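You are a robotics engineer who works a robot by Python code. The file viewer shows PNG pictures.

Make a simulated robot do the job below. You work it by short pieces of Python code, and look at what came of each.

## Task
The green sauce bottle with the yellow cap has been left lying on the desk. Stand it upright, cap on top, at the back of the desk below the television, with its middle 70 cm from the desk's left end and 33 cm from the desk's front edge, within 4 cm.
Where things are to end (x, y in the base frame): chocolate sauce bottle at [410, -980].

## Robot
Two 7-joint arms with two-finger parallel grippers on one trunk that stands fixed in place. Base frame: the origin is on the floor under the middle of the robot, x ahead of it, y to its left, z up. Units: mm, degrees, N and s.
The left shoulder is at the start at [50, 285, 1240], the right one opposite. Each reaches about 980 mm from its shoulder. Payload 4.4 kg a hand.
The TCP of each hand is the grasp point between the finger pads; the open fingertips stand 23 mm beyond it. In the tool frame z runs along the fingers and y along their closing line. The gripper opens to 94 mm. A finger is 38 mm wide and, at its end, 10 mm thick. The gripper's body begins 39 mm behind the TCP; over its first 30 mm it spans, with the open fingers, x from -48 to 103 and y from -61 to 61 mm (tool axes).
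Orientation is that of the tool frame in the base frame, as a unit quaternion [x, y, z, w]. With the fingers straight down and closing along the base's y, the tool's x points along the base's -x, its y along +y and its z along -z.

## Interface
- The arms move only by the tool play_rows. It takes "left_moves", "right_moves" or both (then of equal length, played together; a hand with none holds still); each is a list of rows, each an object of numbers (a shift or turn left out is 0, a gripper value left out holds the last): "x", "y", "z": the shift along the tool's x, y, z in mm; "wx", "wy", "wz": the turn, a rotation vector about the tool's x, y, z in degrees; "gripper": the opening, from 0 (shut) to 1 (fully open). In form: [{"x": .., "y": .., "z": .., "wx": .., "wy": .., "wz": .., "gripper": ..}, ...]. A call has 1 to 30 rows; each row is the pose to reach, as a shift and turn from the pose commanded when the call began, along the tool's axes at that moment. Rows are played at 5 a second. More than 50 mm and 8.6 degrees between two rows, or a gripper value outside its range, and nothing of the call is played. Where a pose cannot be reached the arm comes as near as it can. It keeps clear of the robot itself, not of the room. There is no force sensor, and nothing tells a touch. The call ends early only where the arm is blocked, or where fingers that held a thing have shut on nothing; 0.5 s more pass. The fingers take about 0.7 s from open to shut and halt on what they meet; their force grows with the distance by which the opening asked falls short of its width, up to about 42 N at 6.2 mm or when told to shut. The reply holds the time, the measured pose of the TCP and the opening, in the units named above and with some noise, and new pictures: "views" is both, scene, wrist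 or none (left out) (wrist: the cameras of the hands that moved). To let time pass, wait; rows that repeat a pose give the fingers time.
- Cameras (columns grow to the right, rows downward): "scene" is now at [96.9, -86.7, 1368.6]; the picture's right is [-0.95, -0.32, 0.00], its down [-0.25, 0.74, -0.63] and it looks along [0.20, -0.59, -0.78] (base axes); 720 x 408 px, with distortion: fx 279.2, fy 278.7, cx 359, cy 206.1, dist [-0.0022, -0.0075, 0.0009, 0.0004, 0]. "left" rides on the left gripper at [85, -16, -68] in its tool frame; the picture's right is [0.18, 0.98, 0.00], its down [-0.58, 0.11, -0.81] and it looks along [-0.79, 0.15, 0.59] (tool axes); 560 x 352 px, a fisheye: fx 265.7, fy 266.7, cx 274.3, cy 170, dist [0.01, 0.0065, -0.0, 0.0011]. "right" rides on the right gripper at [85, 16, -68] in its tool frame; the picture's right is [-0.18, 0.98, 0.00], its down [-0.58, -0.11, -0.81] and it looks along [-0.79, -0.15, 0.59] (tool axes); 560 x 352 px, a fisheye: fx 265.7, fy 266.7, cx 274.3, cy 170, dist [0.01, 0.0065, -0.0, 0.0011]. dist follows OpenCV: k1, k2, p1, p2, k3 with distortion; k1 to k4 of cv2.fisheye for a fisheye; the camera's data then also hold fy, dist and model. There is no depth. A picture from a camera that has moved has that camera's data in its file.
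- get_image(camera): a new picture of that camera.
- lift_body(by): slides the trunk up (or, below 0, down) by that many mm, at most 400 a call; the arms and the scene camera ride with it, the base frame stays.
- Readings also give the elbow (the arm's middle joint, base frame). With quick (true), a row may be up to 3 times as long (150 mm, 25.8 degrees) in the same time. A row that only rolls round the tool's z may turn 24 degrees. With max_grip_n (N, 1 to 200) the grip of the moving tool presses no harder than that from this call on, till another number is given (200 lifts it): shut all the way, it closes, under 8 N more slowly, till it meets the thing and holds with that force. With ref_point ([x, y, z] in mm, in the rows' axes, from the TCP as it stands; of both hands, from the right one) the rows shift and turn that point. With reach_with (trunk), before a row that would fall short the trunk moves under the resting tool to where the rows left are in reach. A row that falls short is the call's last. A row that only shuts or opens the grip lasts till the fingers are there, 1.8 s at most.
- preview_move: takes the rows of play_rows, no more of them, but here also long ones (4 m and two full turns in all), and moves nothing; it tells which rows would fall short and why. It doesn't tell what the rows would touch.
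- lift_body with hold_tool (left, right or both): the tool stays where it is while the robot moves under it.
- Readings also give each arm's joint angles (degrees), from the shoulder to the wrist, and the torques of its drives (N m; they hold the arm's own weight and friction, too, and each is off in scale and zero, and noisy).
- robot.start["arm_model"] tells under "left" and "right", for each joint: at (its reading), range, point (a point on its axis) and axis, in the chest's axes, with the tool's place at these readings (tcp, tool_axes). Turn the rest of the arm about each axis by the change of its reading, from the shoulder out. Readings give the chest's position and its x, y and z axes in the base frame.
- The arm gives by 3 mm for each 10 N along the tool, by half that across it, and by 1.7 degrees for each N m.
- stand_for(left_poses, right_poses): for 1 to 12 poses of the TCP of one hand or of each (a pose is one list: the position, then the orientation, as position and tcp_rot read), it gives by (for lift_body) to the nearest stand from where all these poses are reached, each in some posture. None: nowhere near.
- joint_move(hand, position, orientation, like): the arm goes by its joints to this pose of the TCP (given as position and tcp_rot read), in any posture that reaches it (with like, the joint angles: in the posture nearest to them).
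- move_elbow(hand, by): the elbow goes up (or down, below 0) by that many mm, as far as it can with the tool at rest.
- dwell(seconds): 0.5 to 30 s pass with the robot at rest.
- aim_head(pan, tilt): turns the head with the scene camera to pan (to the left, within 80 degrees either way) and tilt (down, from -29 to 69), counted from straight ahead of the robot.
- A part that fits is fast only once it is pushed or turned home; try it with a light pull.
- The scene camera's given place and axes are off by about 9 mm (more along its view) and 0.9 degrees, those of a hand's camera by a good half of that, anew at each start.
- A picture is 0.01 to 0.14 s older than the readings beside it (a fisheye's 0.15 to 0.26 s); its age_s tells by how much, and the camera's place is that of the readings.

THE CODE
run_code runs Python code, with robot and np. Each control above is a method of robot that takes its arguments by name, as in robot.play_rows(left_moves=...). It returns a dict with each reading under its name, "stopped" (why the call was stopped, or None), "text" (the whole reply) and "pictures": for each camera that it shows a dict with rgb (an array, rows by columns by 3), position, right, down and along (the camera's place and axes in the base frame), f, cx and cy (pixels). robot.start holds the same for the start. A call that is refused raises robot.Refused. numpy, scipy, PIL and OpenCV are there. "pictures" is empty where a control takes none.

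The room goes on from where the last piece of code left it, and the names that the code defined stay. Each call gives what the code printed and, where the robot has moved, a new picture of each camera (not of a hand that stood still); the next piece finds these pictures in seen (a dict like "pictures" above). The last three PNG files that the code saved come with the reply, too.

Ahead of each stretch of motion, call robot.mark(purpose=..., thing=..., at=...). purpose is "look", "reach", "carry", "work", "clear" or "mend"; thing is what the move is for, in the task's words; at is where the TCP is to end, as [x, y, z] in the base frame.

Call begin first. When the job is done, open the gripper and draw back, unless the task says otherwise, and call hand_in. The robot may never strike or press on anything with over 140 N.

Request:
begin()

```text
The code runs in /workdir/runs/start0.
clock: 0.0
left_position: [647.2, -20.2, 1078.9]
left_tcp_rot: [0.0, 1.0, -0.001, 0.001]
left_finger_gap: 93.9
left_joint angles: [66.2, 1.9, -53.2, 76.1, 54.9, -115.2, 58.2]
left_joint torques: [26.92, -2.36, 8.28, 4.48, 0.14, -0.19, 0.6]
left_elbow: [441.1, 283.3, 1080.4]
right_position: [309.4, -407.0, 1014.6]
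right_tcp_rot: [-0.001, 1.0, 0.0, 0.0]
right_finger_gap: 93.8
right_joint angles: [-1.7, 101.2, -16.8, 143.8, 81.6, -70.0, 53.7]
right_joint torques: [5.54, 14.04, 4.94, 0.59, 0.04, -0.08, 0.17]
right_elbow: [73.6, -697.5, 1317.1]
trunk travel left (down, up): [-319.0, 244.0]
chest position: [1.0, -2.0, 1240.2]
chest axes: [[1.0, 0.0002, 0.0], [-0.0002, 1.0, 0.0], [0.0, 0.0, 1.0]]
head pan, tilt: [-71.1, 51.3]
at 0 s; pictures: scene, right, left
```

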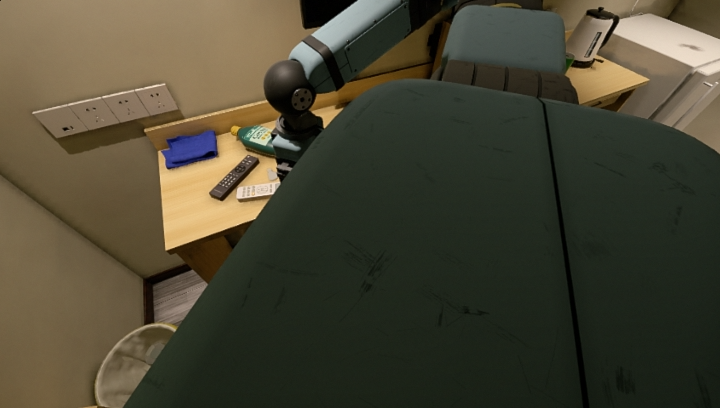

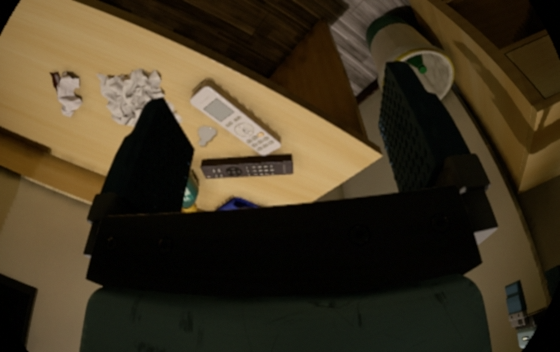

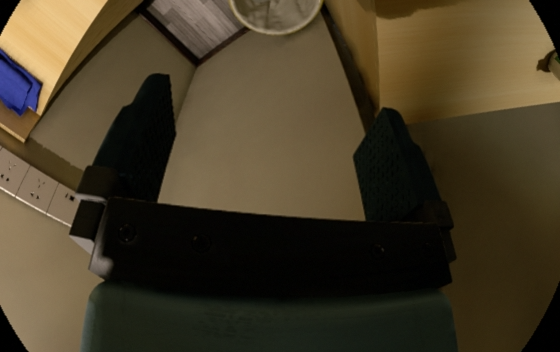

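```python
from PIL import Image
import cv2
s=robot.start
print(s.keys())
for k,p in s['pictures'].items():
    print(k,{a:(b if a!='rgb' else b.shape) for a,b in p.items()})
    Image.fromarray(p['rgb']).resize((p['rgb'].shape[1]*2,p['rgb'].shape[0]*2),Image.LANCZOS).save(k+'0.png')
print(s['arm_model'])
print(s['text'])
print([m for m in dir(robot) if not m.startswith('_')])
```

```text
dict_keys(['stopped', 'text', 'clock', 'left_position', 'left_tcp_rot', 'left_finger_gap', 'left_joint angles', 'left_joint torques', 'left_elbow', 'right_position', 'right_tcp_rot', 'right_finger_gap', 'right_joint angles', 'right_joint torques', 'right_elbow', 'trunk travel left (down, up)', 'chest position', 'chest axes', 'head pan, tilt', 'pictures', 'arm_model'])
scene {'position': array([  96.9,  -86.7, 1368.6]), 'right': array([-0.9459, -0.3245,  0.    ]), 'down': array([-0.2533,  0.7382, -0.6252]), 'along': array([ 0.2029, -0.5914, -0.7805]), 'f': 279.2, 'cx': 359.0, 'cy': 206.1, 'fy': 278.7, 'dist': array([-0.0022, -0.0075,  0.0009,  0.0004,  0.    ]), 'model': 'radial', 'age_s': 0.087, 'rgb': (408, 720, 3)}
right {'position': array([ 224.3, -391.1, 1082.3]), 'right': array([ 1.824e-01,  9.832e-01, -9.000e-04]), 'down': array([ 0.5815, -0.1071,  0.8065]), 'along': array([ 0.7928, -0.1476, -0.5913]), 'f': 265.7, 'cx': 274.3, 'cy': 170.0, 'fy': 266.7, 'dist': array([ 0.01  ,  0.0065, -0.    ,  0.0011]), 'model': 'fisheye', 'age_s': 0.191, 'rgb': (352, 560, 3)}
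left {'position': array([ 560.5,  -35.2, 1148. ]), 'right': array([-1.866e-01,  9.824e-01,  3.000e-04]), 'down': array([0.5817, 0.1102, 0.8059]), 'along': array([ 0.7918,  0.1506, -0.592 ]), 'f': 265.7, 'cx': 274.3, 'cy': 170.0, 'fy': 266.7, 'dist': array([ 0.01  ,  0.0065, -0.    ,  0.0011]), 'model': 'fisheye', 'age_s': 0.192, 'rgb': (352, 560, 3)}
{'left': {'at': [66.18, 1.89, -53.17, 76.12, 54.87, -115.17, 58.16], 'range': [[-66.0, 170.0], [-23.0, 147.0], [-147.0, 147.0], [2.0, 144.0], [-164.0, 164.0], [-115.0, 115.0], [-172.0, 172.0]], 'point': [[50.0, 209.4, 0.0], [50.0, 285.0, 0.0], [165.2, 289.2, -50.9], [439.3, 282.8, -158.8], [517.0, 188.9, -114.8], [646.9, -20.2, 0.9], [646.9, -20.2, -54.1]], 'axis': [[0.0, -1.0, 0.0], [0.4039, 0.0, 0.9148], [-0.9143, -0.033, 0.4037], [-0.3052, -0.5991, -0.7402], [-0.4778, 0.7687, -0.4251], [-0.8493, -0.5278, 0.0001], [0.0001, -0.0001, 1.0]], 'slides': [False, False, False, False, False, False, False], 'tcp': [646.9, -20.2, -161.1], 'tool_axes': [[-1.0, -0.0003, 0.0001], [-0.0003, 1.0, 0.0001], [-0.0001, 0.0001, -1.0]]}, 'right': {'at': [-1.75, 101.23, -16.85, 143.81, 81.57, -70.03, 53.71], 'range': [[-66.0, 170.0], [-23.0, 147.0], [-147.0, 147.0], [2.0, 144.0], [-164.0, 164.0], [-115.0, 115.0], [-172.0, 172.0]], 'point': [[50.0, -209.4, 0.0], [50.0, -285.0, 0.0], [50.7, -408.6, 24.5], [71.4, -698.1, 75.5], [157.9, -613.5, 28.9], [308.8, -407.3, -64.1], [308.8, -407.3, -119.1]], 'axis': [[0.0, -1.0, 0.0], [-0.9995, 0.0, 0.0305], [0.0059, -0.9809, 0.1946], [0.3183, 0.1864, 0.9295], [0.5549, 0.7583, -0.3421], [0.807, -0.5906, -0.0002], [-0.0004, -0.0003, -1.0]], 'slides': [False, False, False, False, False, False, False], 'tcp': [308.7, -407.3, -226.1], 'tool_axes': [[-1.0, -0.0016, 0.0004], [-0.0016, 1.0, -0.0003], [-0.0004, -0.0003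, -1.0]]}}
clock: 0.0
left_position: [647.2, -20.2, 1078.9]
left_tcp_rot: [0.0, 1.0, -0.001, 0.001]
left_finger_gap: 93.9
left_joint angles: [66.2, 1.9, -53.2, 76.1, 54.9, -115.2, 58.2]
left_joint torques: [26.92, -2.36, 8.28, 4.48, 0.14, -0.19, 0.6]
left_elbow: [441.1, 283.3, 1080.4]
right_position: [309.4, -407.0, 1014.6]
right_tcp_rot: [-0.001, 1.0, 0.0, 0.0]
right_finger_gap: 93.8
right_joint angles: [-1.7, 101.2, -16.8, 143.8, 81.6, -70.0, 53.7]
right_joint torques: [5.54, 14.04, 4.94, 0.59, 0.04, -0.08, 0.17]
right_elbow: [73.6, -697.5, 1317.1]
trunk travel left (down, up): [-319.0, 244.0]
chest position: [1.0, -2.0, 1240.2]
chest axes: [[1.0, 0.0002, 0.0], [-0.0002, 1.0, 0.0], [0.0, 0.0, 1.0]]
head pan, tilt: [-71.1, 51.3]
['Refused', 'start']
at 0 s; pictures: scene0.png, right0.png, left0.png
```

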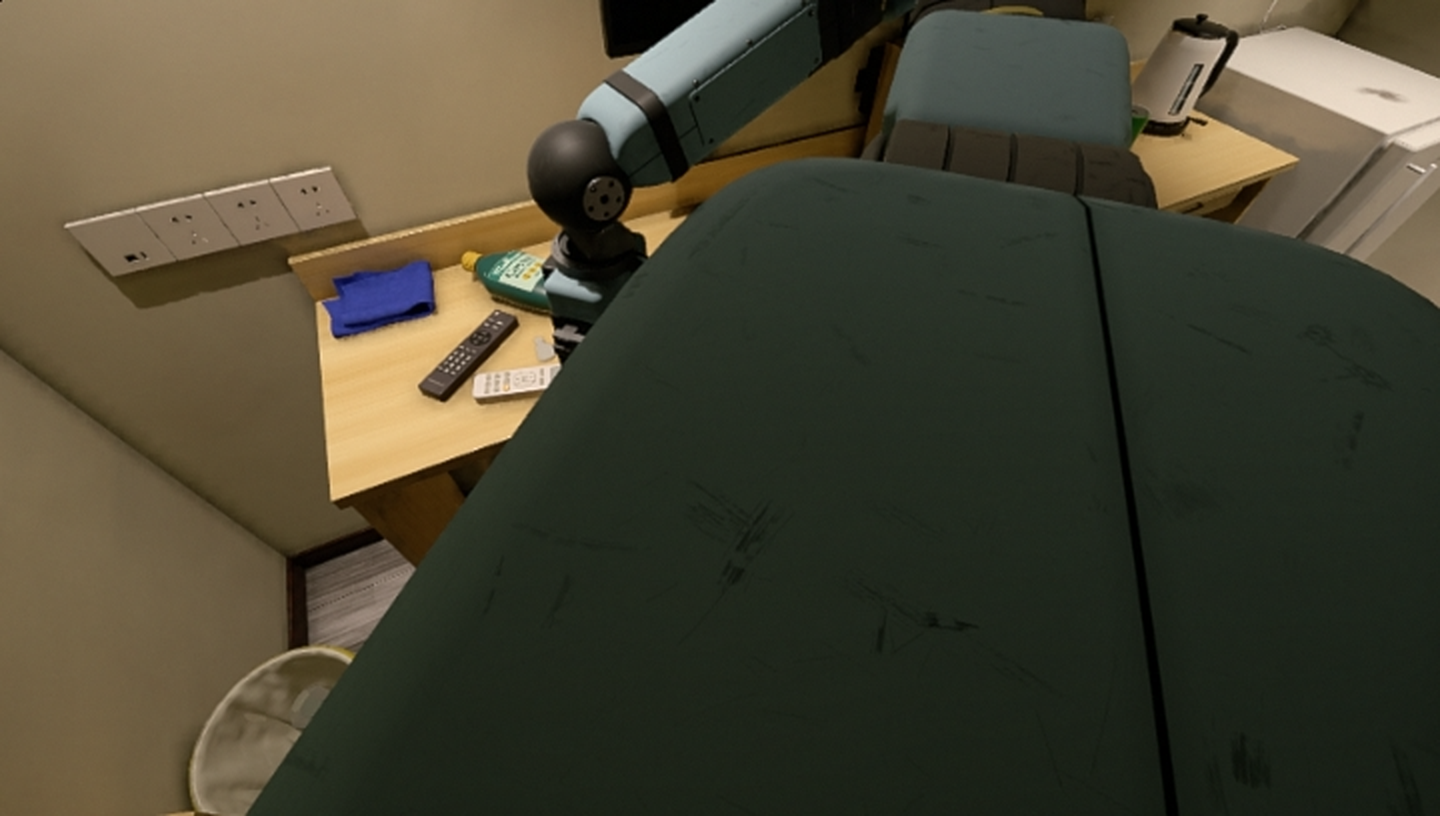

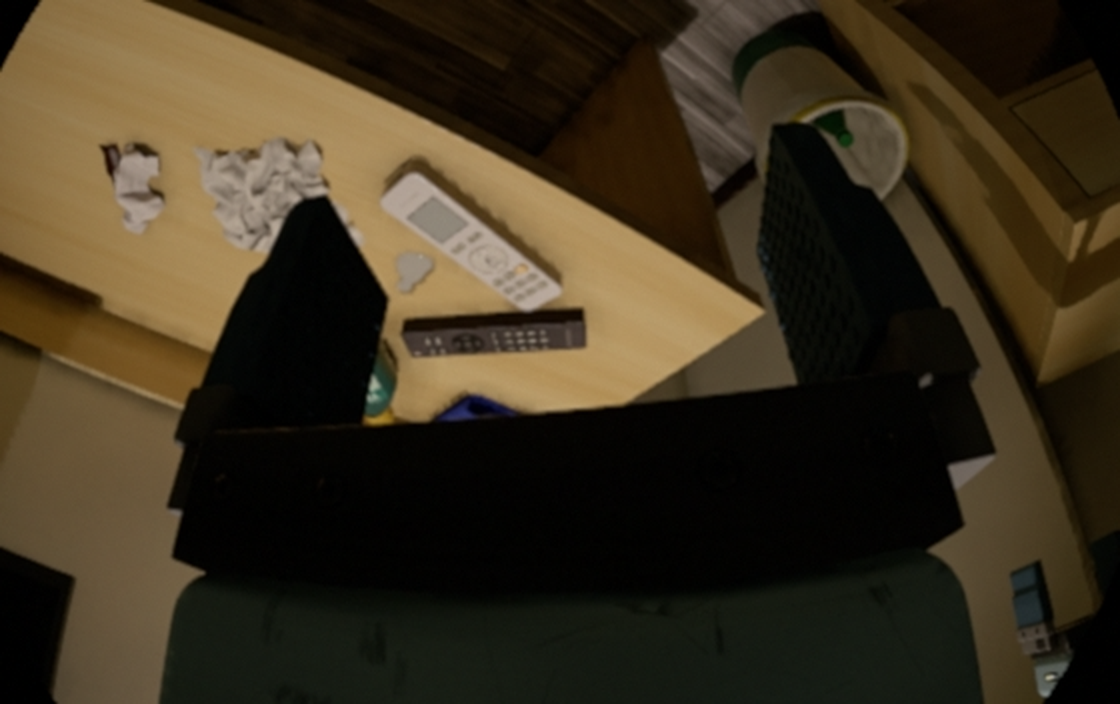

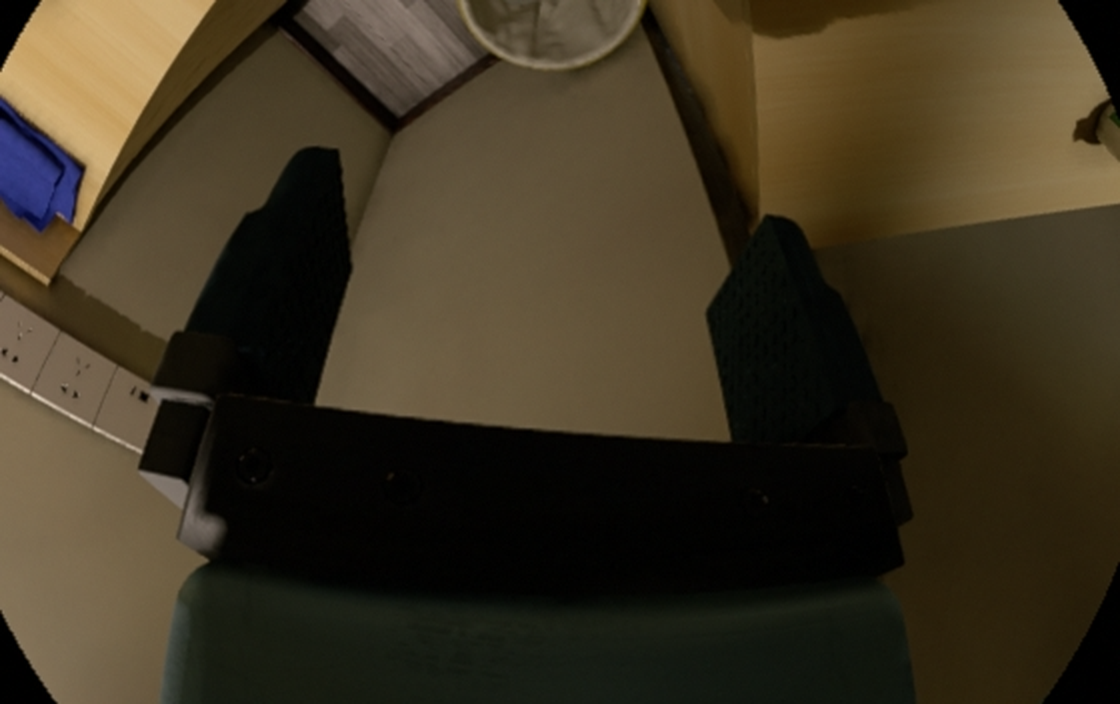

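```python
from scipy.spatial.transform import Rotation as Rot
np.set_printoptions(precision=1,suppress=True)
def ray(p,u,v):
    K=np.array([[p['f'],0,p['cx']],[0,p['fy'],p['cy']],[0,0,1.]])
    pt=np.array([[[u,v]]],float)
    if p['model']=='fisheye':
        x=(u-p['cx'])/p['f'];y=(v-p['cy'])/p['fy'];td=np.hypot(x,y);t=td;k=p['dist']
        for i in range(30): t=td/(1+k[0]*t**2+k[1]*t**4+k[2]*t**6+k[3]*t**8)
        c=np.array([x/td*np.sin(t),y/td*np.sin(t),np.cos(t)])
    else:
        n=cv2.undistortPoints(pt,K,np.array(p['dist']))[0,0]; c=np.array([n[0],n[1],1])
    d=c[0]*p['right']+c[1]*p['down']+c[2]*p['along']
    return np.array(p['position'],float),d/np.linalg.norm(d)
def proj(p,X):
    X=np.atleast_2d(X)-p['position']
    c=np.stack([X@p['right'],X@p['down'],X@p['along']],1)
    if p['model']=='fisheye':
        r=np.hypot(c[:,0],c[:,1]);t=np.arctan2(r,c[:,2]);k=p['dist']
        td=t*(1+k[0]*t**2+k[1]*t**4+k[2]*t**6+k[3]*t**8)
        return np.stack([p['cx']+p['f']*td*c[:,0]/r,p['cy']+p['fy']*td*c[:,1]/r],1)
    K=np.array([[p['f'],0,p['cx']],[0,p['fy'],p['cy']],[0,0,1.]])
    return cv2.projectPoints(c,np.zeros(3),np.zeros(3),K,np.array(p['dist']))[0][:,0]
def tri(*rs):
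    A=np.zeros((3,3));b=np.zeros(3)
    for o,d in rs:
        M=np.eye(3)-np.outer(d,d);A+=M;b+=M@o
    X=np.linalg.solve(A,b)
    return X,[round(float(np.linalg.norm(np.cross(X-o,d))),1) for o,d in rs]
def onz(p,u,v,z):
    o,d=ray(p,u,v);return o+d*(z-o[2])/d[2]
def crop(p,box,sc,name):
    im=Image.fromarray(p['rgb'] if isinstance(p,dict) else p).crop(box);im.resize((im.width*sc,im.height*sc),Image.BICUBIC).save(name)
P=s['pictures'];S0,R0,L0=P['scene'],P['right'],P['left']
h=lambda u,v:((u+.5)/2-.5,(v+.5)/2-.5)
print('corner',tri(ray(S0,*h(334,501)),ray(R0,*h(764,311))))
print('blk remote',tri(ray(S0,*h(419,385)),ray(R0,*h(585,346))))
print('blk remote',tri(ray(S0,*h(497,309)),ray(R0,*h(411,358))))
print('white remote',tri(ray(S0,*h(475,376)),ray(R0,*h(527,310))))
print('back board corner',tri(ray(S0,*h(289,259)),ray(L0,*h(49,285))))
print('back desk corner',tri(ray(S0,*h(315,302)),ray(L0,*h(81,232))))
crop(S0,(130,80,330,270),6,'a.png');crop(R0,(130,120,260,230),8,'b.png')
```

```text
corner (array([ 646., -254.,  768.]), [6.5, 6.5])
blk remote (array([ 658.8, -438. ,  778. ]), [7.3, 7.3])
blk remote (array([ 667.6, -632.4,  758.9]), [4.2, 4.2])
white remote (array([ 602.4, -484.8,  769.4]), [6.5, 6.5])
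back board corner (array([ 996. , -574.4,  825. ]), [1.1, 1.1])
back desk corner (array([ 980.3, -559.4,  749.9]), [2.6, 2.6])
at 0 s; pictures: a.png, b.png
```

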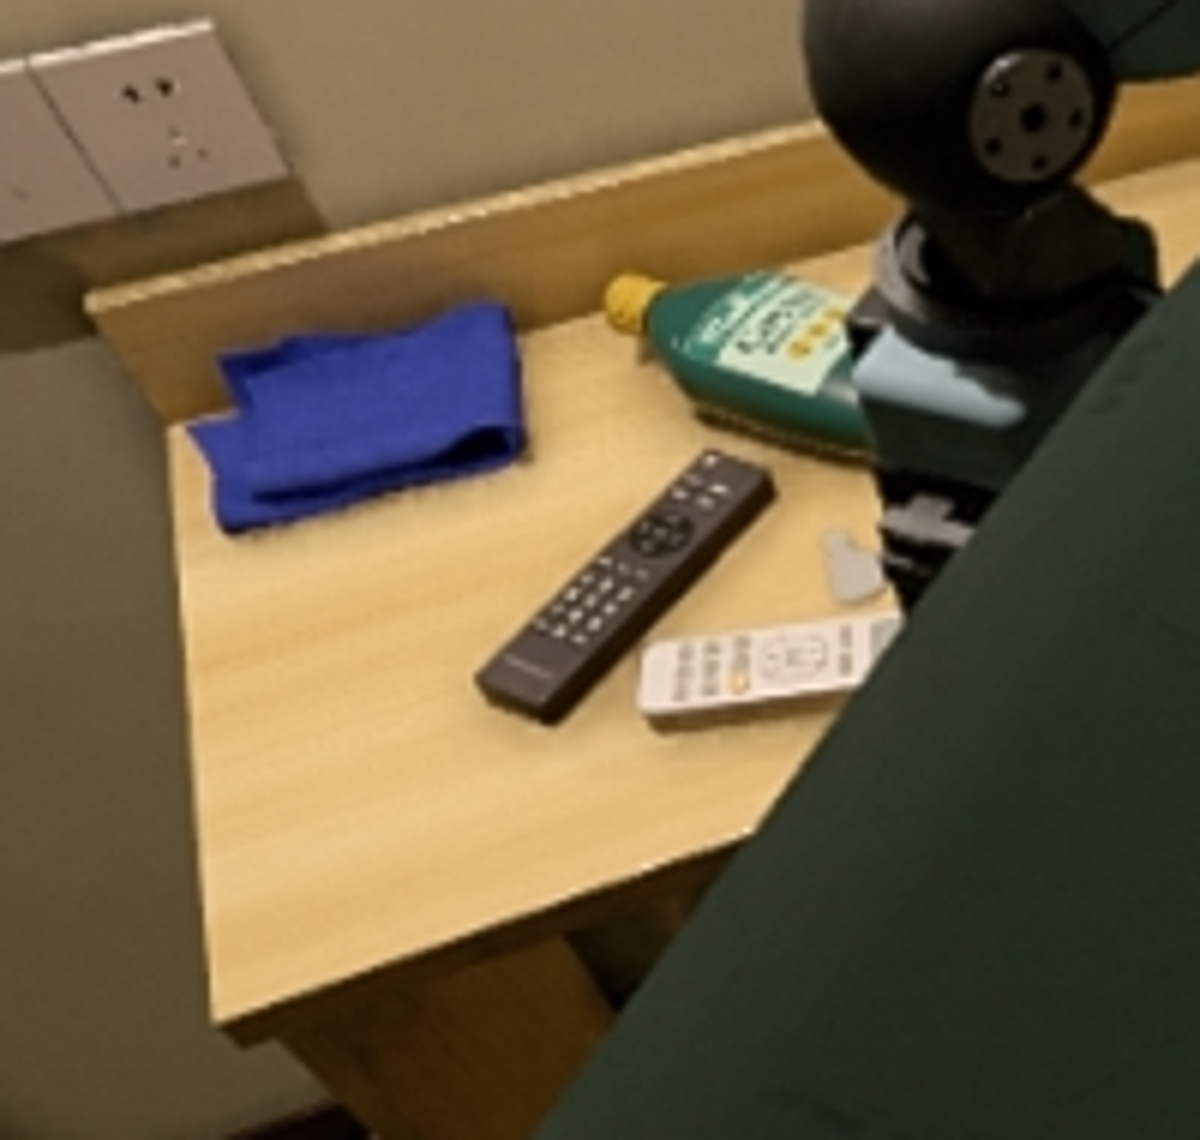

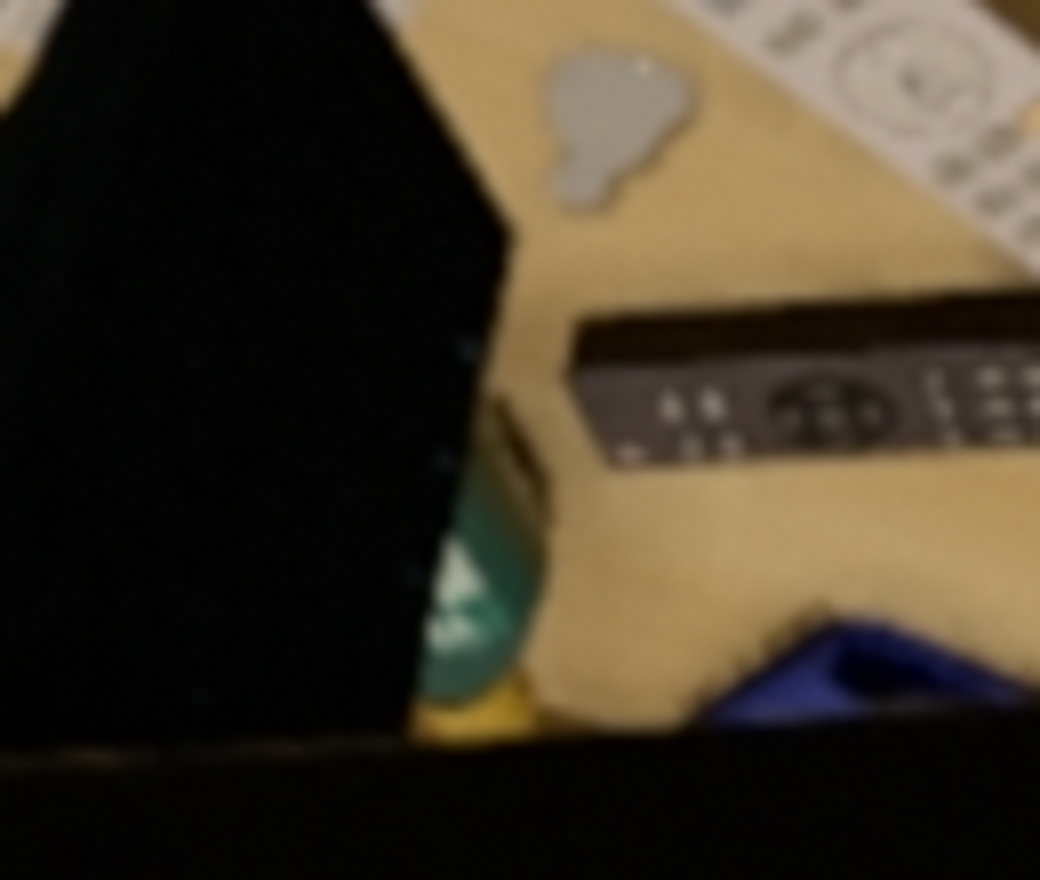

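```python
def topview(p,z,xr=(0,1100),yr=(-1300,-200),sc=1.0,name='t.png',marks=()):
    # image: up = +x, right = -y
    xs=np.arange(xr[1],xr[0],-1/sc);ys=np.arange(yr[1],yr[0],-1/sc)
    Y,X=np.meshgrid(ys,xs);Q=np.stack([X.ravel(),Y.ravel(),np.full(X.size,z)],1).astype(float)
    uv=proj(p,Q).reshape(X.shape+(2,)).astype(np.float32)
    im=cv2.remap(p['rgb'],uv[...,0],uv[...,1],cv2.INTER_CUBIC)
    st=100 if sc<2 else 50
    for x in range(int(np.ceil(xr[0]/st))*st,xr[1],st):
        r=int((xr[1]-x)*sc);cv2.line(im,(0,r),(im.shape[1],r),(0,200,255),1);cv2.putText(im,str(x),(2,r-2),0,.45,(255,255,255),1)
    for y in range(int(np.ceil(yr[0]/st))*st,yr[1],st):
        c=int((yr[1]-y)*sc);cv2.line(im,(c,0),(c,im.shape[0]),(0,200,255),1);cv2.putText(im,str(y),(c+2,12),0,.45,(255,255,255),1)
    for m in marks: cv2.circle(im,(int((yr[1]-m[1])*sc),int((xr[1]-m[0])*sc)),6,(255,0,0),2)
    Image.fromarray(im).save(name)
topview(S0,752,name='a.png',marks=[(410,-980)]);topview(R0,752,name='b.png',marks=[(410,-980)])
for nm,uv in dict(fl=(334,501),bl=(315,302),fr=(1299,159),f2=(510,438),b2=(700,206),b3=(556,241)).items(): print(nm,onz(S0,*h(*uv),752))
print('cap',onz(S0,130+630/6,80+302/6,780))
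```

```text
fl [ 669.2 -262.1  752. ]
bl [ 981.6 -560.3  752. ]
fr [ -756.2 -1691.4   752. ]
f2 [ 512.3 -419.6  752. ]
b2 [  466.2 -1047.9   752. ]
b3 [ 681.2 -847.2  752. ]
cap [ 765.6 -712.1  780. ]
at 0 s; pictures: a.png, b.png
```

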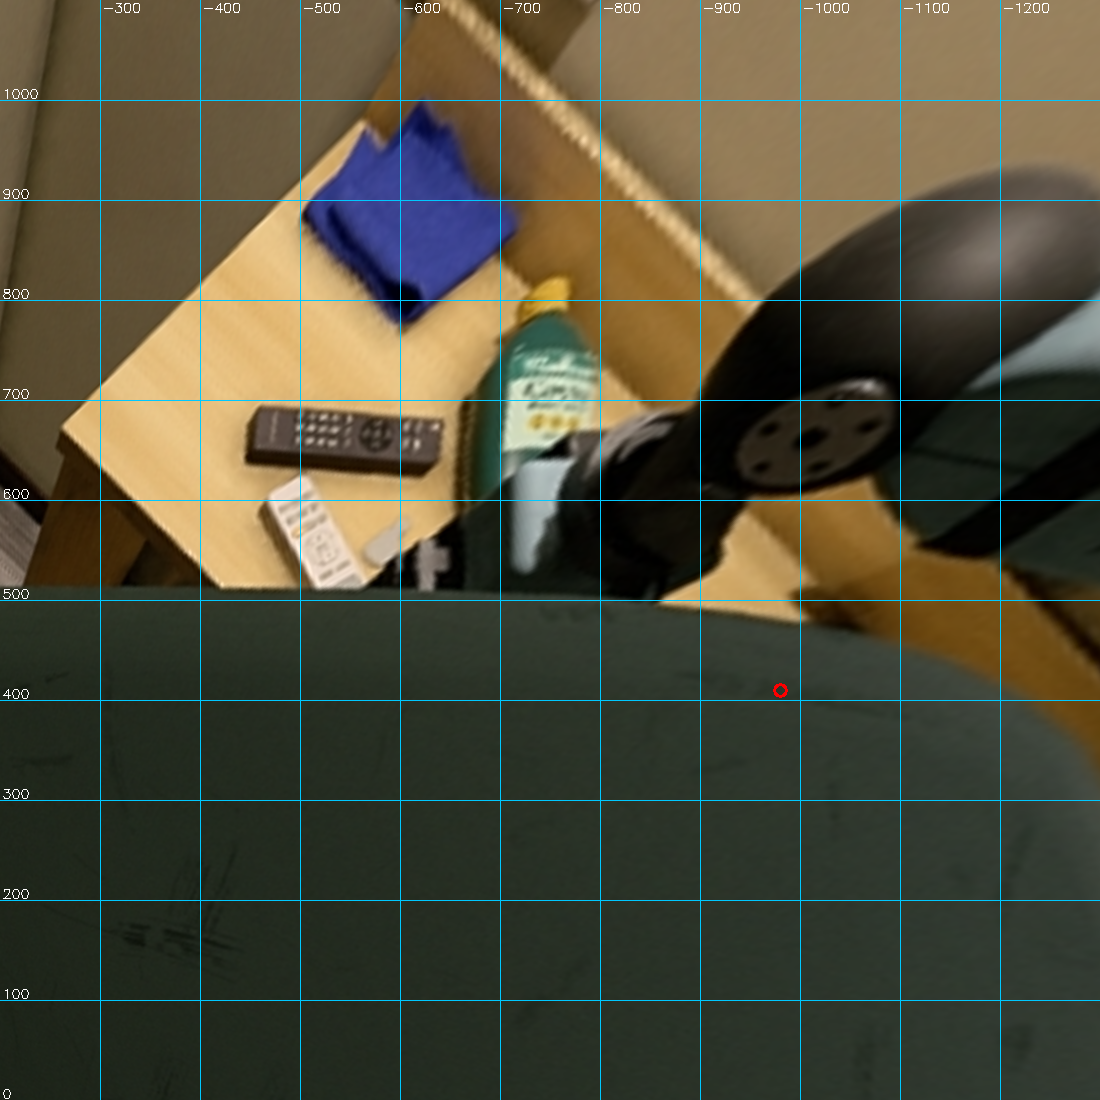

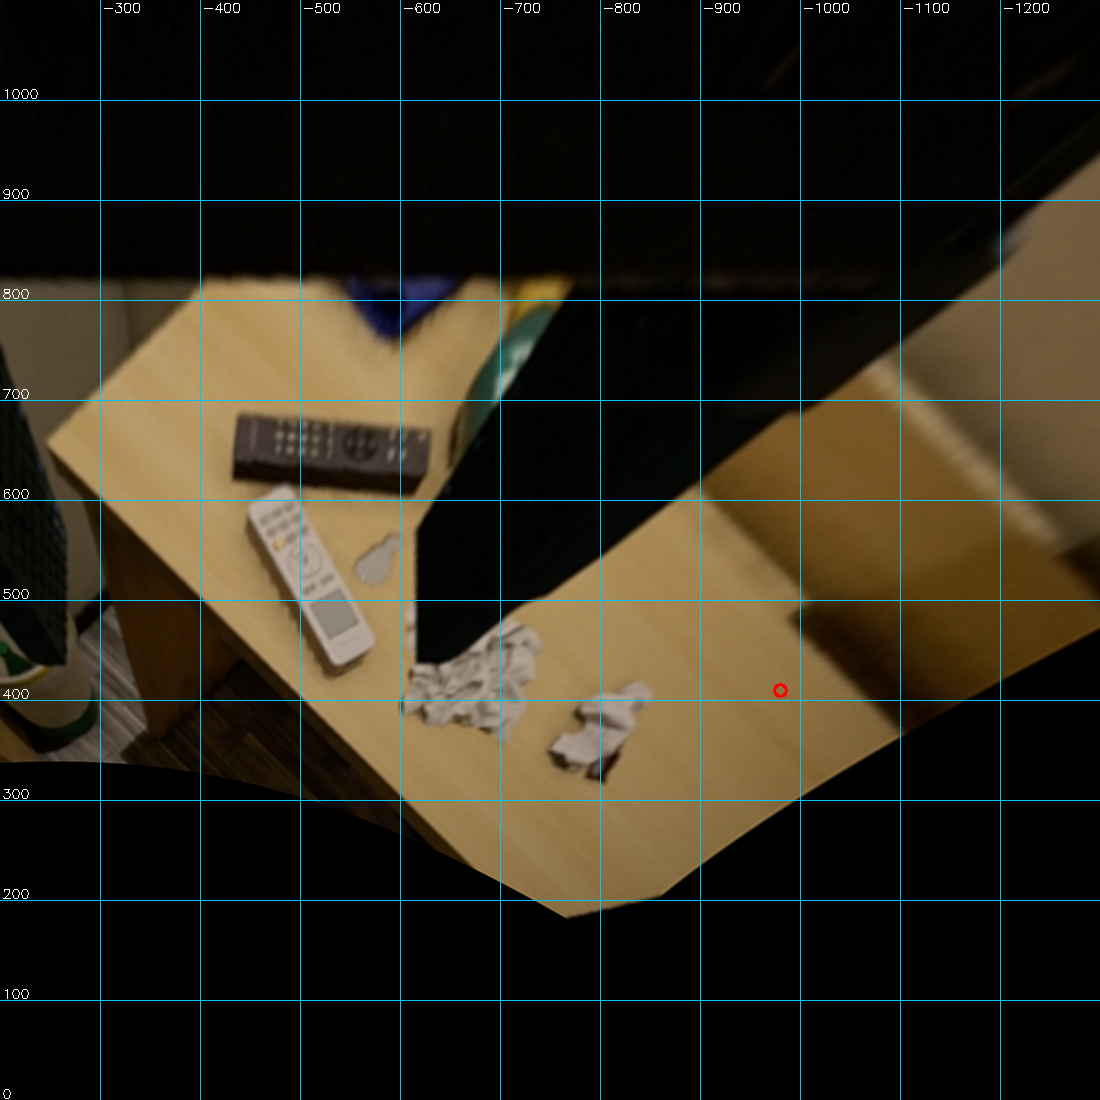

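```python
print('TV corner',tri(ray(S0,*h(608,58)),ray(R0,*h(74,577))))
def Rg(th,yaw=0,flip=False):
    # grasp: bottle axis (to cap) along heading yaw; fingers lean th toward the bottle's foot
    t=np.radians(th);z=np.array([-np.sin(t),0,-np.cos(t)]);y=np.array([0,1.,0])*(-1 if flip else 1)
    return Rot.from_euler('z',yaw,degrees=True)*Rot.from_matrix(np.stack([np.cross(y,z),y,z],1))
def Rp(th,yaw,flip=False): return Rg(th-90,yaw,flip)
for flip in (False,True):
  for th in (0,15,25,35):
    g=[660,-700,782]+list(Rg(th,-5,flip).as_quat())
    out=[]
    for yaw in (-30,-45,-65,-90):
        p=[410,-980,860]+list(Rp(th,yaw,flip).as_quat())
        r=robot.stand_for(right_poses=[g,p]);out.append(r.get('by',r['text']))
    print(flip,th,out)
print(r)
```

```text
TV corner (array([ 535.4, -891. , 1063.8]), [6.0, 6.0])
False 0 [-300.0, -200.0, -200.0, -300.0]
False 15 [-300.0, -300.0, -300.0, -300.0]
False 25 [None, None, None, None]
False 35 [None, None, None, None]
True 0 [-300.0, -200.0, -200.0, -300.0]
True 15 [-300.0, -300.0, -300.0, -300.0]
True 25 [None, None, None, None]
True 35 [None, None, None, None]
{'stopped': None, 'text': 'by: None', 'by': None, 'pictures': {}}
at 0 s; pictures: scene
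```

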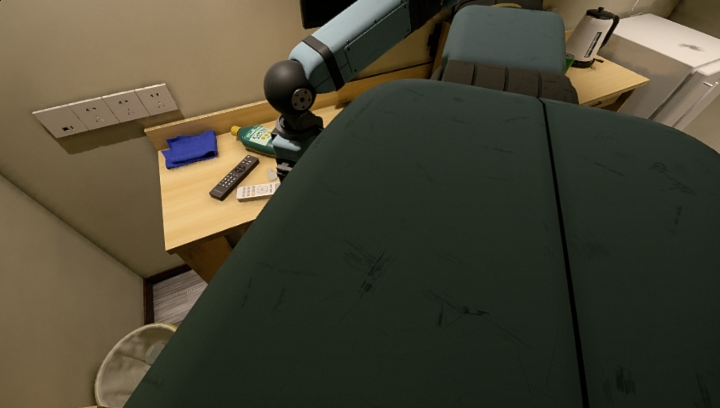

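```python
print('cabinet back corner',tri(ray(R0,*h(1038,384)),ray(L0,*h(760,252))))
for z in (500,550,600,650,700,750): print(z,onz(R0,*h(1038,384),z),onz(L0,*h(760,252),z),onz(R0,*h(1073,222),z),onz(L0,*h(752,35),z),onz(L0,*h(1105,130),z))
from scipy.optimize import least_squares
M=s['arm_model']['right']
def fk(q,chest=(1,-2,1240.2)):
    Rr=np.eye(3);t=np.zeros(3);pts=[]
    for i in range(7):
        p=np.array(M['point'][i]);a=np.array(M['axis'][i]);pts.append(Rr@p+t+chest)
        Ri=Rot.from_rotvec(a/np.linalg.norm(a)*np.radians(q[i]-M['at'][i])).as_matrix()
        t=t+Rr@(p-Ri@p);Rr=Rr@Ri
    return Rr@np.array(M['tcp'])+t+chest,Rot.from_matrix(Rr@np.array(M['tool_axes']).T),np.array(pts)
lo,hi=np.array(M['range']).T
def ik(p,R,q0,dz=0,w=0.02):
    ch=np.array([1,-2,1240.2+dz]);q0=np.clip(q0,lo+1.1,hi-1.1)
    def f(q):
        a,b,_=fk(q,ch);return np.r_[a-p,(b*R.inv()).as_rotvec()*300,w*(q-q0)]
    r=least_squares(f,q0,bounds=(lo+1,hi-1));return r.x,np.linalg.norm(r.fun[:6]),fk(r.x,ch)[2][3]
q0=np.array(s['right_joint angles'])
pts=fk(q0)[2];print(np.linalg.norm(pts[3]-pts[1]),np.linalg.norm(pts[5]-pts[3]))
for flip in (False,True):
  for th in (0,10,20):
    for dz in (-150,-250):
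      q,e,el=ik([660,-700,782],Rg(th,-5,flip),q0+(np.array([0,0,0,0,0,0,-180]) if flip else 0),dz)
      q2,e2,el2=ik([410,-980,860],Rp(th,-45,flip),q,dz)
      print(flip,th,dz,q,round(e,1),el,'|',q2,round(e2,1),el2)
```

```text
cabinet back corner (array([844. , 226.3, 801.2]), [5.9, 5.9])
500 [1496.3  893.   500. ] [1099.2  446.8  500. ] [809.9 525.3 500. ] [738.4 260.8 500. ] [ 594.1 1015.4  500. ]
550 [1387.1  782.8  550. ] [1057.6  409.6  550. ] [759.6 446.6 550. ] [724.7 238.  550. ] [591.5 934.3 550. ]
600 [1277.9  672.5  600. ] [1016.   372.4  600. ] [709.3 368.  600. ] [711.  215.2 600. ] [588.9 853.3 600. ]
650 [1168.6  562.2  650. ] [974.5 335.2 650. ] [659.  289.3 650. ] [697.2 192.3 650. ] [586.3 772.2 650. ]
700 [1059.4  452.   700. ] [932.9 298.  700. ] [608.8 210.6 700. ] [683.5 169.5 700. ] [583.7 691.1 700. ]
750 [950.2 341.7 750. ] [891.3 260.8 750. ] [558.5 131.9 750. ] [669.8 146.6 750. ] [581.1 610.1 750. ]
420.48759653935883 400.51412029415906
False 0 -150 [ 52.7  53.2 -39.9  53.5  62.  -91.4  -4.6] 0.0 [ 268.5 -615.7  943.7] | [  0.5  36.9  53.1  76.5  47.  -18.2 -24.3] 0.0 [  65.9 -551.7  763.8]
False 0 -250 [  59.4   55.6  -39.    57.8   62.2 -100.9   -3.1] 0.0 [ 271.9 -626.6  877.6] | [ 12.1  36.8  59.3  82.9  38.3 -34.4 -25.8] 0.0 [ 129.3 -552.4  673.6]
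False 10 -150 [ 58.6  49.1 -44.   44.2  59.7 -99.5  -8.1] 0.0 [ 302.3 -595.3  953.8] | [  6.   35.5  56.7  78.2  36.7 -33.6 -21.1] 0.0 [  96.5 -544.8  761.1]
False 10 -250 [  65.    51.8  -43.4   49.3   59.9 -108.9   -6.4] 0.0 [ 302.2 -608.6  888.9] | [ 15.7  37.7  59.7  83.5  30.2 -47.3 -21.7] 0.0 [ 147.9 -557.3  683. ]
False 20 -150 [  64.9   43.7  -48.4   31.6   56.3 -105.9  -13.3] 0.1 [ 341.  -566.2  968.7] | [  9.6  36.4  57.5  78.5  29.8 -46.5 -18.2] 0.0 [ 115.9 -549.8  768.5]
False 20 -250 [  72.3   48.3  -54.5   38.9   62.1 -114.    -9.9] 0.0 [ 332.1 -590.   912.8] | [ 103.8  107.6 -108.7   82.9   33.   -24.9   58.4] 0.0 [ -53.3 -693.1  958. ]
True 0 -150 [ -65.   126.6   22.5   70.   119.2  -51.4 -171. ] 57.2 [ 291.3 -619.6 1182. ] | [  -9.6   43.4   46.3   76.5   27.7  -11.5 -171. ] 0.0 [  15.4 -586.2  796.9]
True 0 -250 [  88.4   64.4  -94.6   64.3   89.9  -83.4 -171. ] 29.9 [ 250.5 -657.1  983.1] | [ 167.7  130.4 -130.    82.9   26.1  -21.5 -164. ] 0.0 [   8.3 -616.8  732.9]
True 10 -150 [  78.8   58.9  -93.7   57.1   90.   -83.8 -171. ] 45.8 [ 280.2 -636.5 1043.5] | [ 164.9  131.4 -135.5   78.2   26.9  -21.7 -161.7] 0.0 [  -5.  -611.2  828.3]
True 10 -250 [  86.9   61.   -92.3   59.7   89.9  -93.4 -171. ] 41.3 [ 271.7 -644.7  977.6] | [ 148.1  119.2 -129.3   83.5   25.5  -26.4 -142.1] 0.0 [ -39.6 -661.1  820.8]
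True 20 -150 [  77.8   55.8  -92.    52.7   90.   -93.4 -171. ] 59.4 [ 297.5 -623.3 1036.3] | [ 147.6  118.7 -138.6   78.5   28.9  -25.6 -140.7] 0.0 [ -38.2 -661.7  921.5]
True 20 -250 [  85.6   57.8  -90.5   55.1   90.  -102.8 -171. ] 53.6 [ 290.9 -631.9  971.4] | [ 117.8  109.5 -116.3   82.9   35.9  -27.7 -130.9] 0.0 [ -53.6 -689.   925. ]
at 0 s; pictures: none, as the robot has not moved
```

```python
from scipy.spatial.transform import Slerp
cur=[np.array(s['right_position'],float),Rot.from_quat(s['right_tcp_rot'])]
def torows(poses,grip=None):
    rows=[];pp,pr=cur
    for i,(p,R) in enumerate(poses):
        assert np.linalg.norm(p-pp)<49.5 and np.degrees((pr.inv()*R).magnitude())<8.5,(i,np.linalg.norm(p-pp),np.degrees((pr.inv()*R).magnitude()))
        pp,pr=p,R
        d=cur[1].inv().apply(p-cur[0]);w=(cur[1].inv()*R).as_rotvec(degrees=True)
        r=dict(zip(('x','y','z','wx','wy','wz'),map(float,np.r_[d,w])))
        if grip is not None: r['gripper']=float(grip[i] if hasattr(grip,'__len__') else grip)
        rows.append(r)
    return rows
def ease(n): t=np.arange(1,n+1)/n;return .5-.5*np.cos(np.pi*t)
def line(p,R,n):
    p=np.array(p,float);sl=Slerp([0,1],Rot.concatenate([cur[1],R]))
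    return [(cur[0]+(p-cur[0])*u,sl(min(u,1))) for u in ease(n)]
def play(poses,grip=None,**k):
    r=robot.play_rows(right_moves=torows(poses,grip),**k);print(r['text'])
    if r['stopped'] is None: cur[:]=[poses[-1][0].copy(),poses[-1][1]]
    else: print('STOPPED',r['stopped']);cur[:]=[np.array(r['right_position'],float),Rot.from_quat(r['right_tcp_rot'])]
    return r
ps=line([550,-690,1050],Rg(10,-3),13)
pv=robot.preview_move(right_moves=torows(ps));print(pv['text'])
```

```text
every row is in reach
at 0 s; pictures: scene
```

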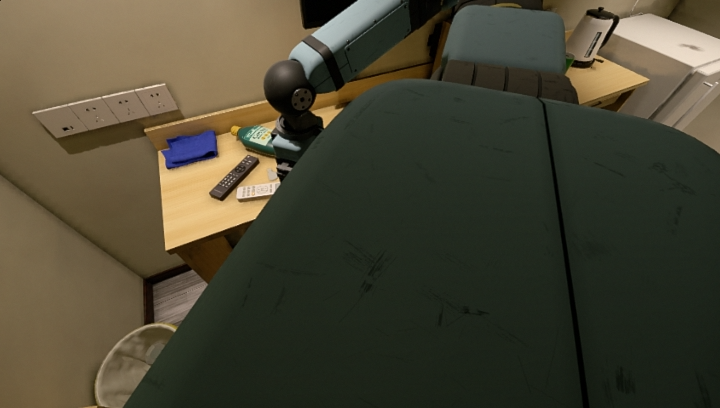

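```python
robot.mark(purpose='reach',thing='green sauce bottle',at=[550,-690,1050])
r=play(ps)
```

```text
clock: 3.0
left_position: [647.2, -20.4, 1078.9]
left_tcp_rot: [0.0, 1.0, -0.001, 0.001]
left_finger_gap: 93.9
left_joint angles: [66.2, 1.9, -53.2, 76.1, 54.9, -115.2, 58.2]
left_joint torques: [26.58, -2.26, 8.48, 4.41, 0.18, -0.18, 0.59]
left_elbow: [441.1, 283.3, 1080.4]
right_position: [548.2, -689.8, 1049.0]
right_tcp_rot: [0.026, 0.996, 0.002, -0.088]
right_finger_gap: 93.8
right_joint angles: [-47.5, 117.1, 20.4, 77.2, 116.4, -76.5, 0.3]
right_joint torques: [16.89, 12.24, 5.81, -2.84, -0.05, -0.17, 0.21]
right_elbow: [209.8, -654.4, 1360.6]
right joints allow a turn about the tool's z of: [190.0, -170.0]
trunk travel left (down, up): [-319.0, 244.0]
chest position: [1.0, -2.1, 1240.5]
chest axes: [[1.0, 0.0, 0.0], [0.0, 1.0, 0.0002], [0.0, -0.0002, 1.0]]
head pan, tilt: [-71.1, 51.3]
at 3 s; pictures: scene, right
```

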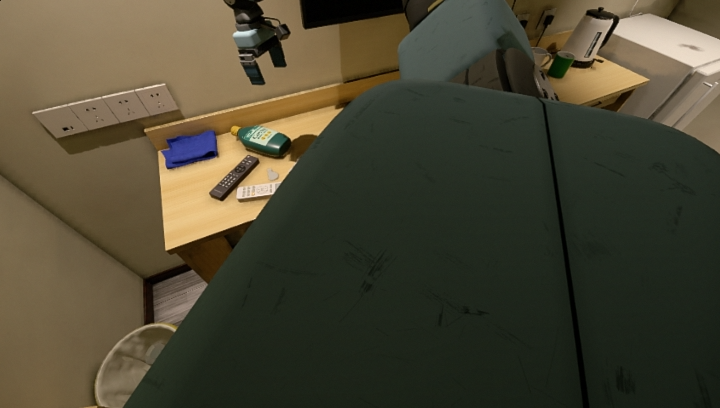

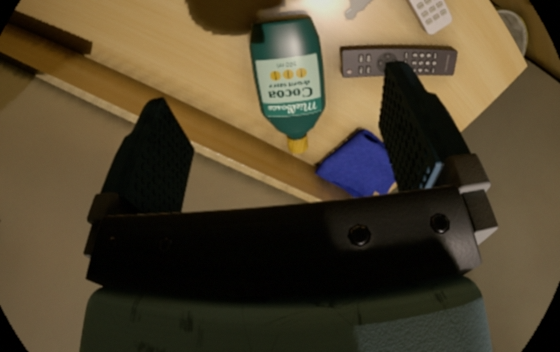

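```python
def avg(cam,n=4):
    ps=[robot.get_image(camera=cam)['pictures'][cam] for i in range(n)]
    p=dict(ps[-1]);p['rgb']=np.mean([q['rgb'] for q in ps],0).round().astype(np.uint8)
    for k in ('position','right','down','along'): p[k]=np.mean([q[k] for q in ps],0)
    return p
S1,R1=seen['scene'],seen['right']
crop(S1,(210,0,330,170),7,'a.png');crop(R1,(220,0,360,170),6,'b.png')
topview(R1,778,xr=(500,850),yr=(-850,-550),sc=3,name='c.png')
```

```text
at 3 s; pictures: a.png, b.png, c.png
```

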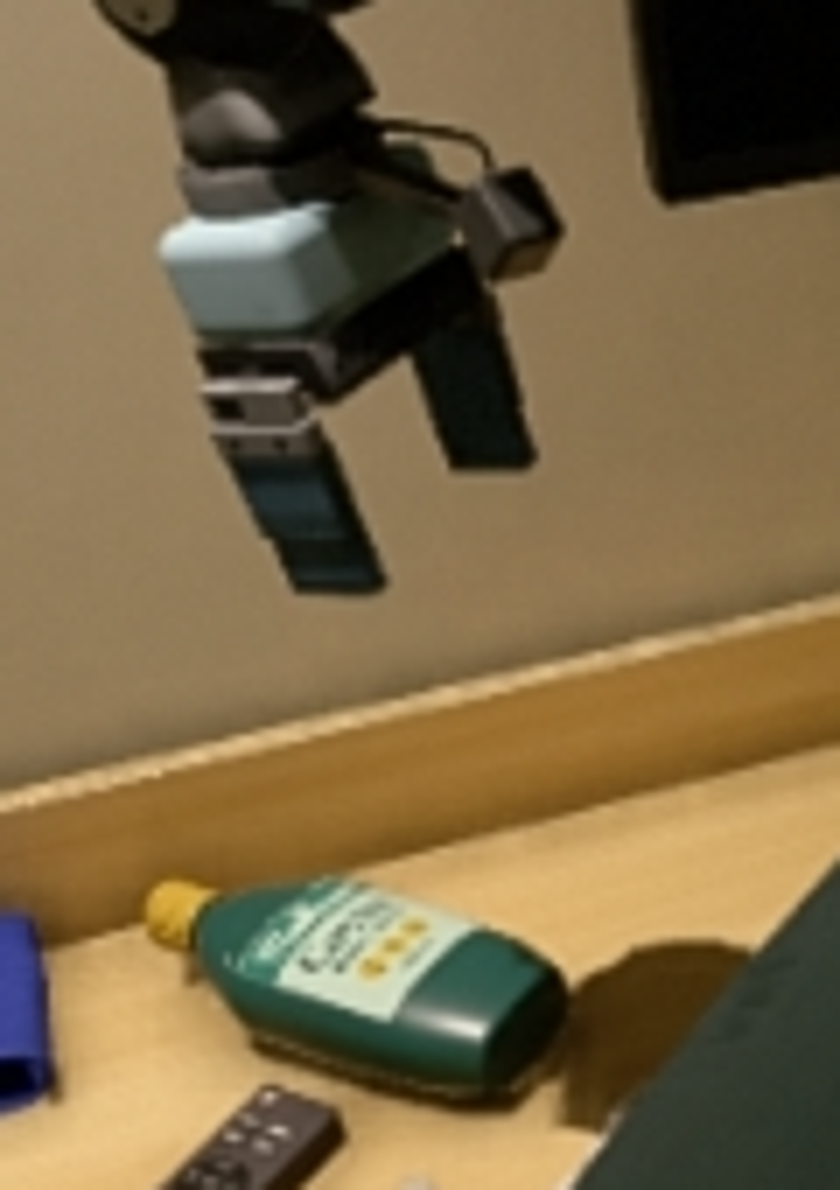

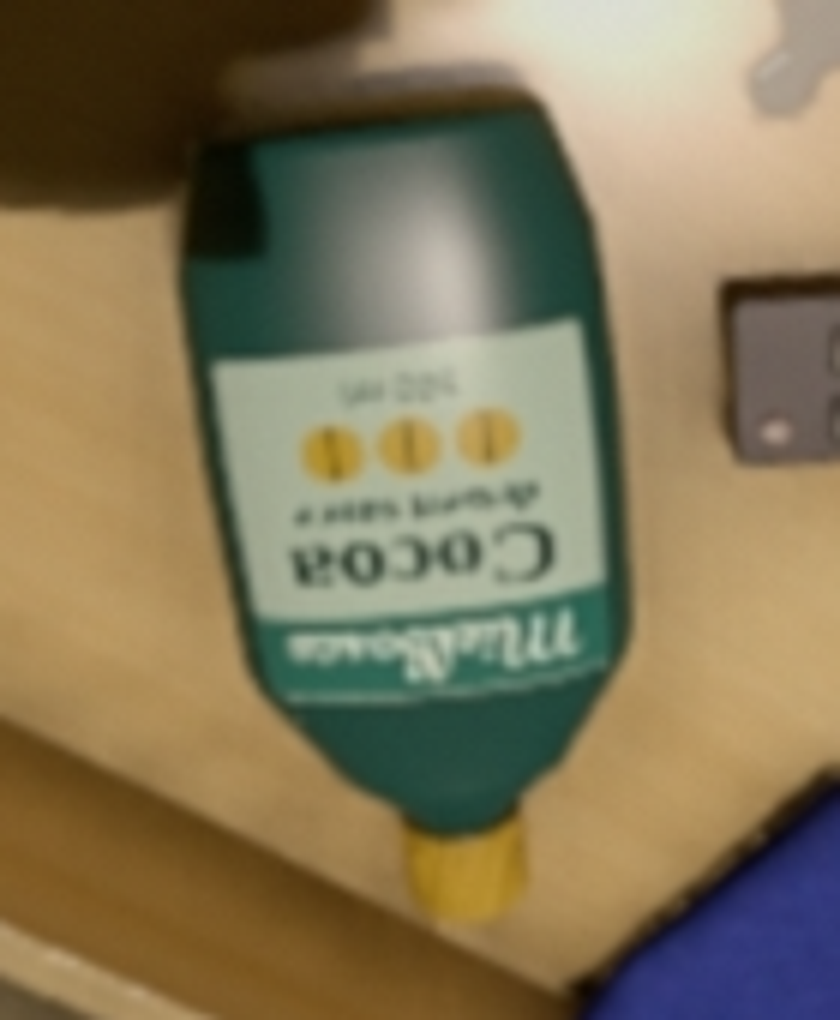

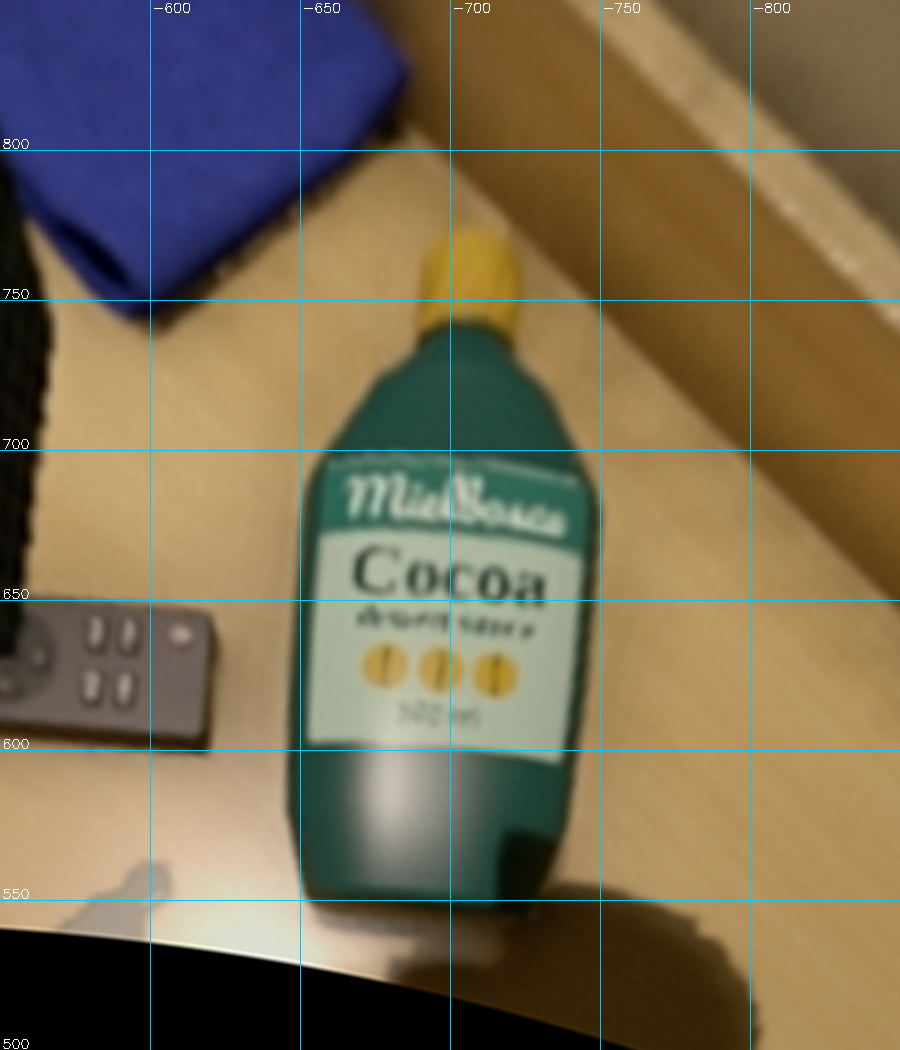

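```python
crop(R0,(180,70,310,190),9,'a.png');crop(R1,(330,0,470,90),9,'b.png');crop(S1,(200,115,300,210),12,'c.png')
```

```text
at 3 s; pictures: a.png, b.png, c.png
```

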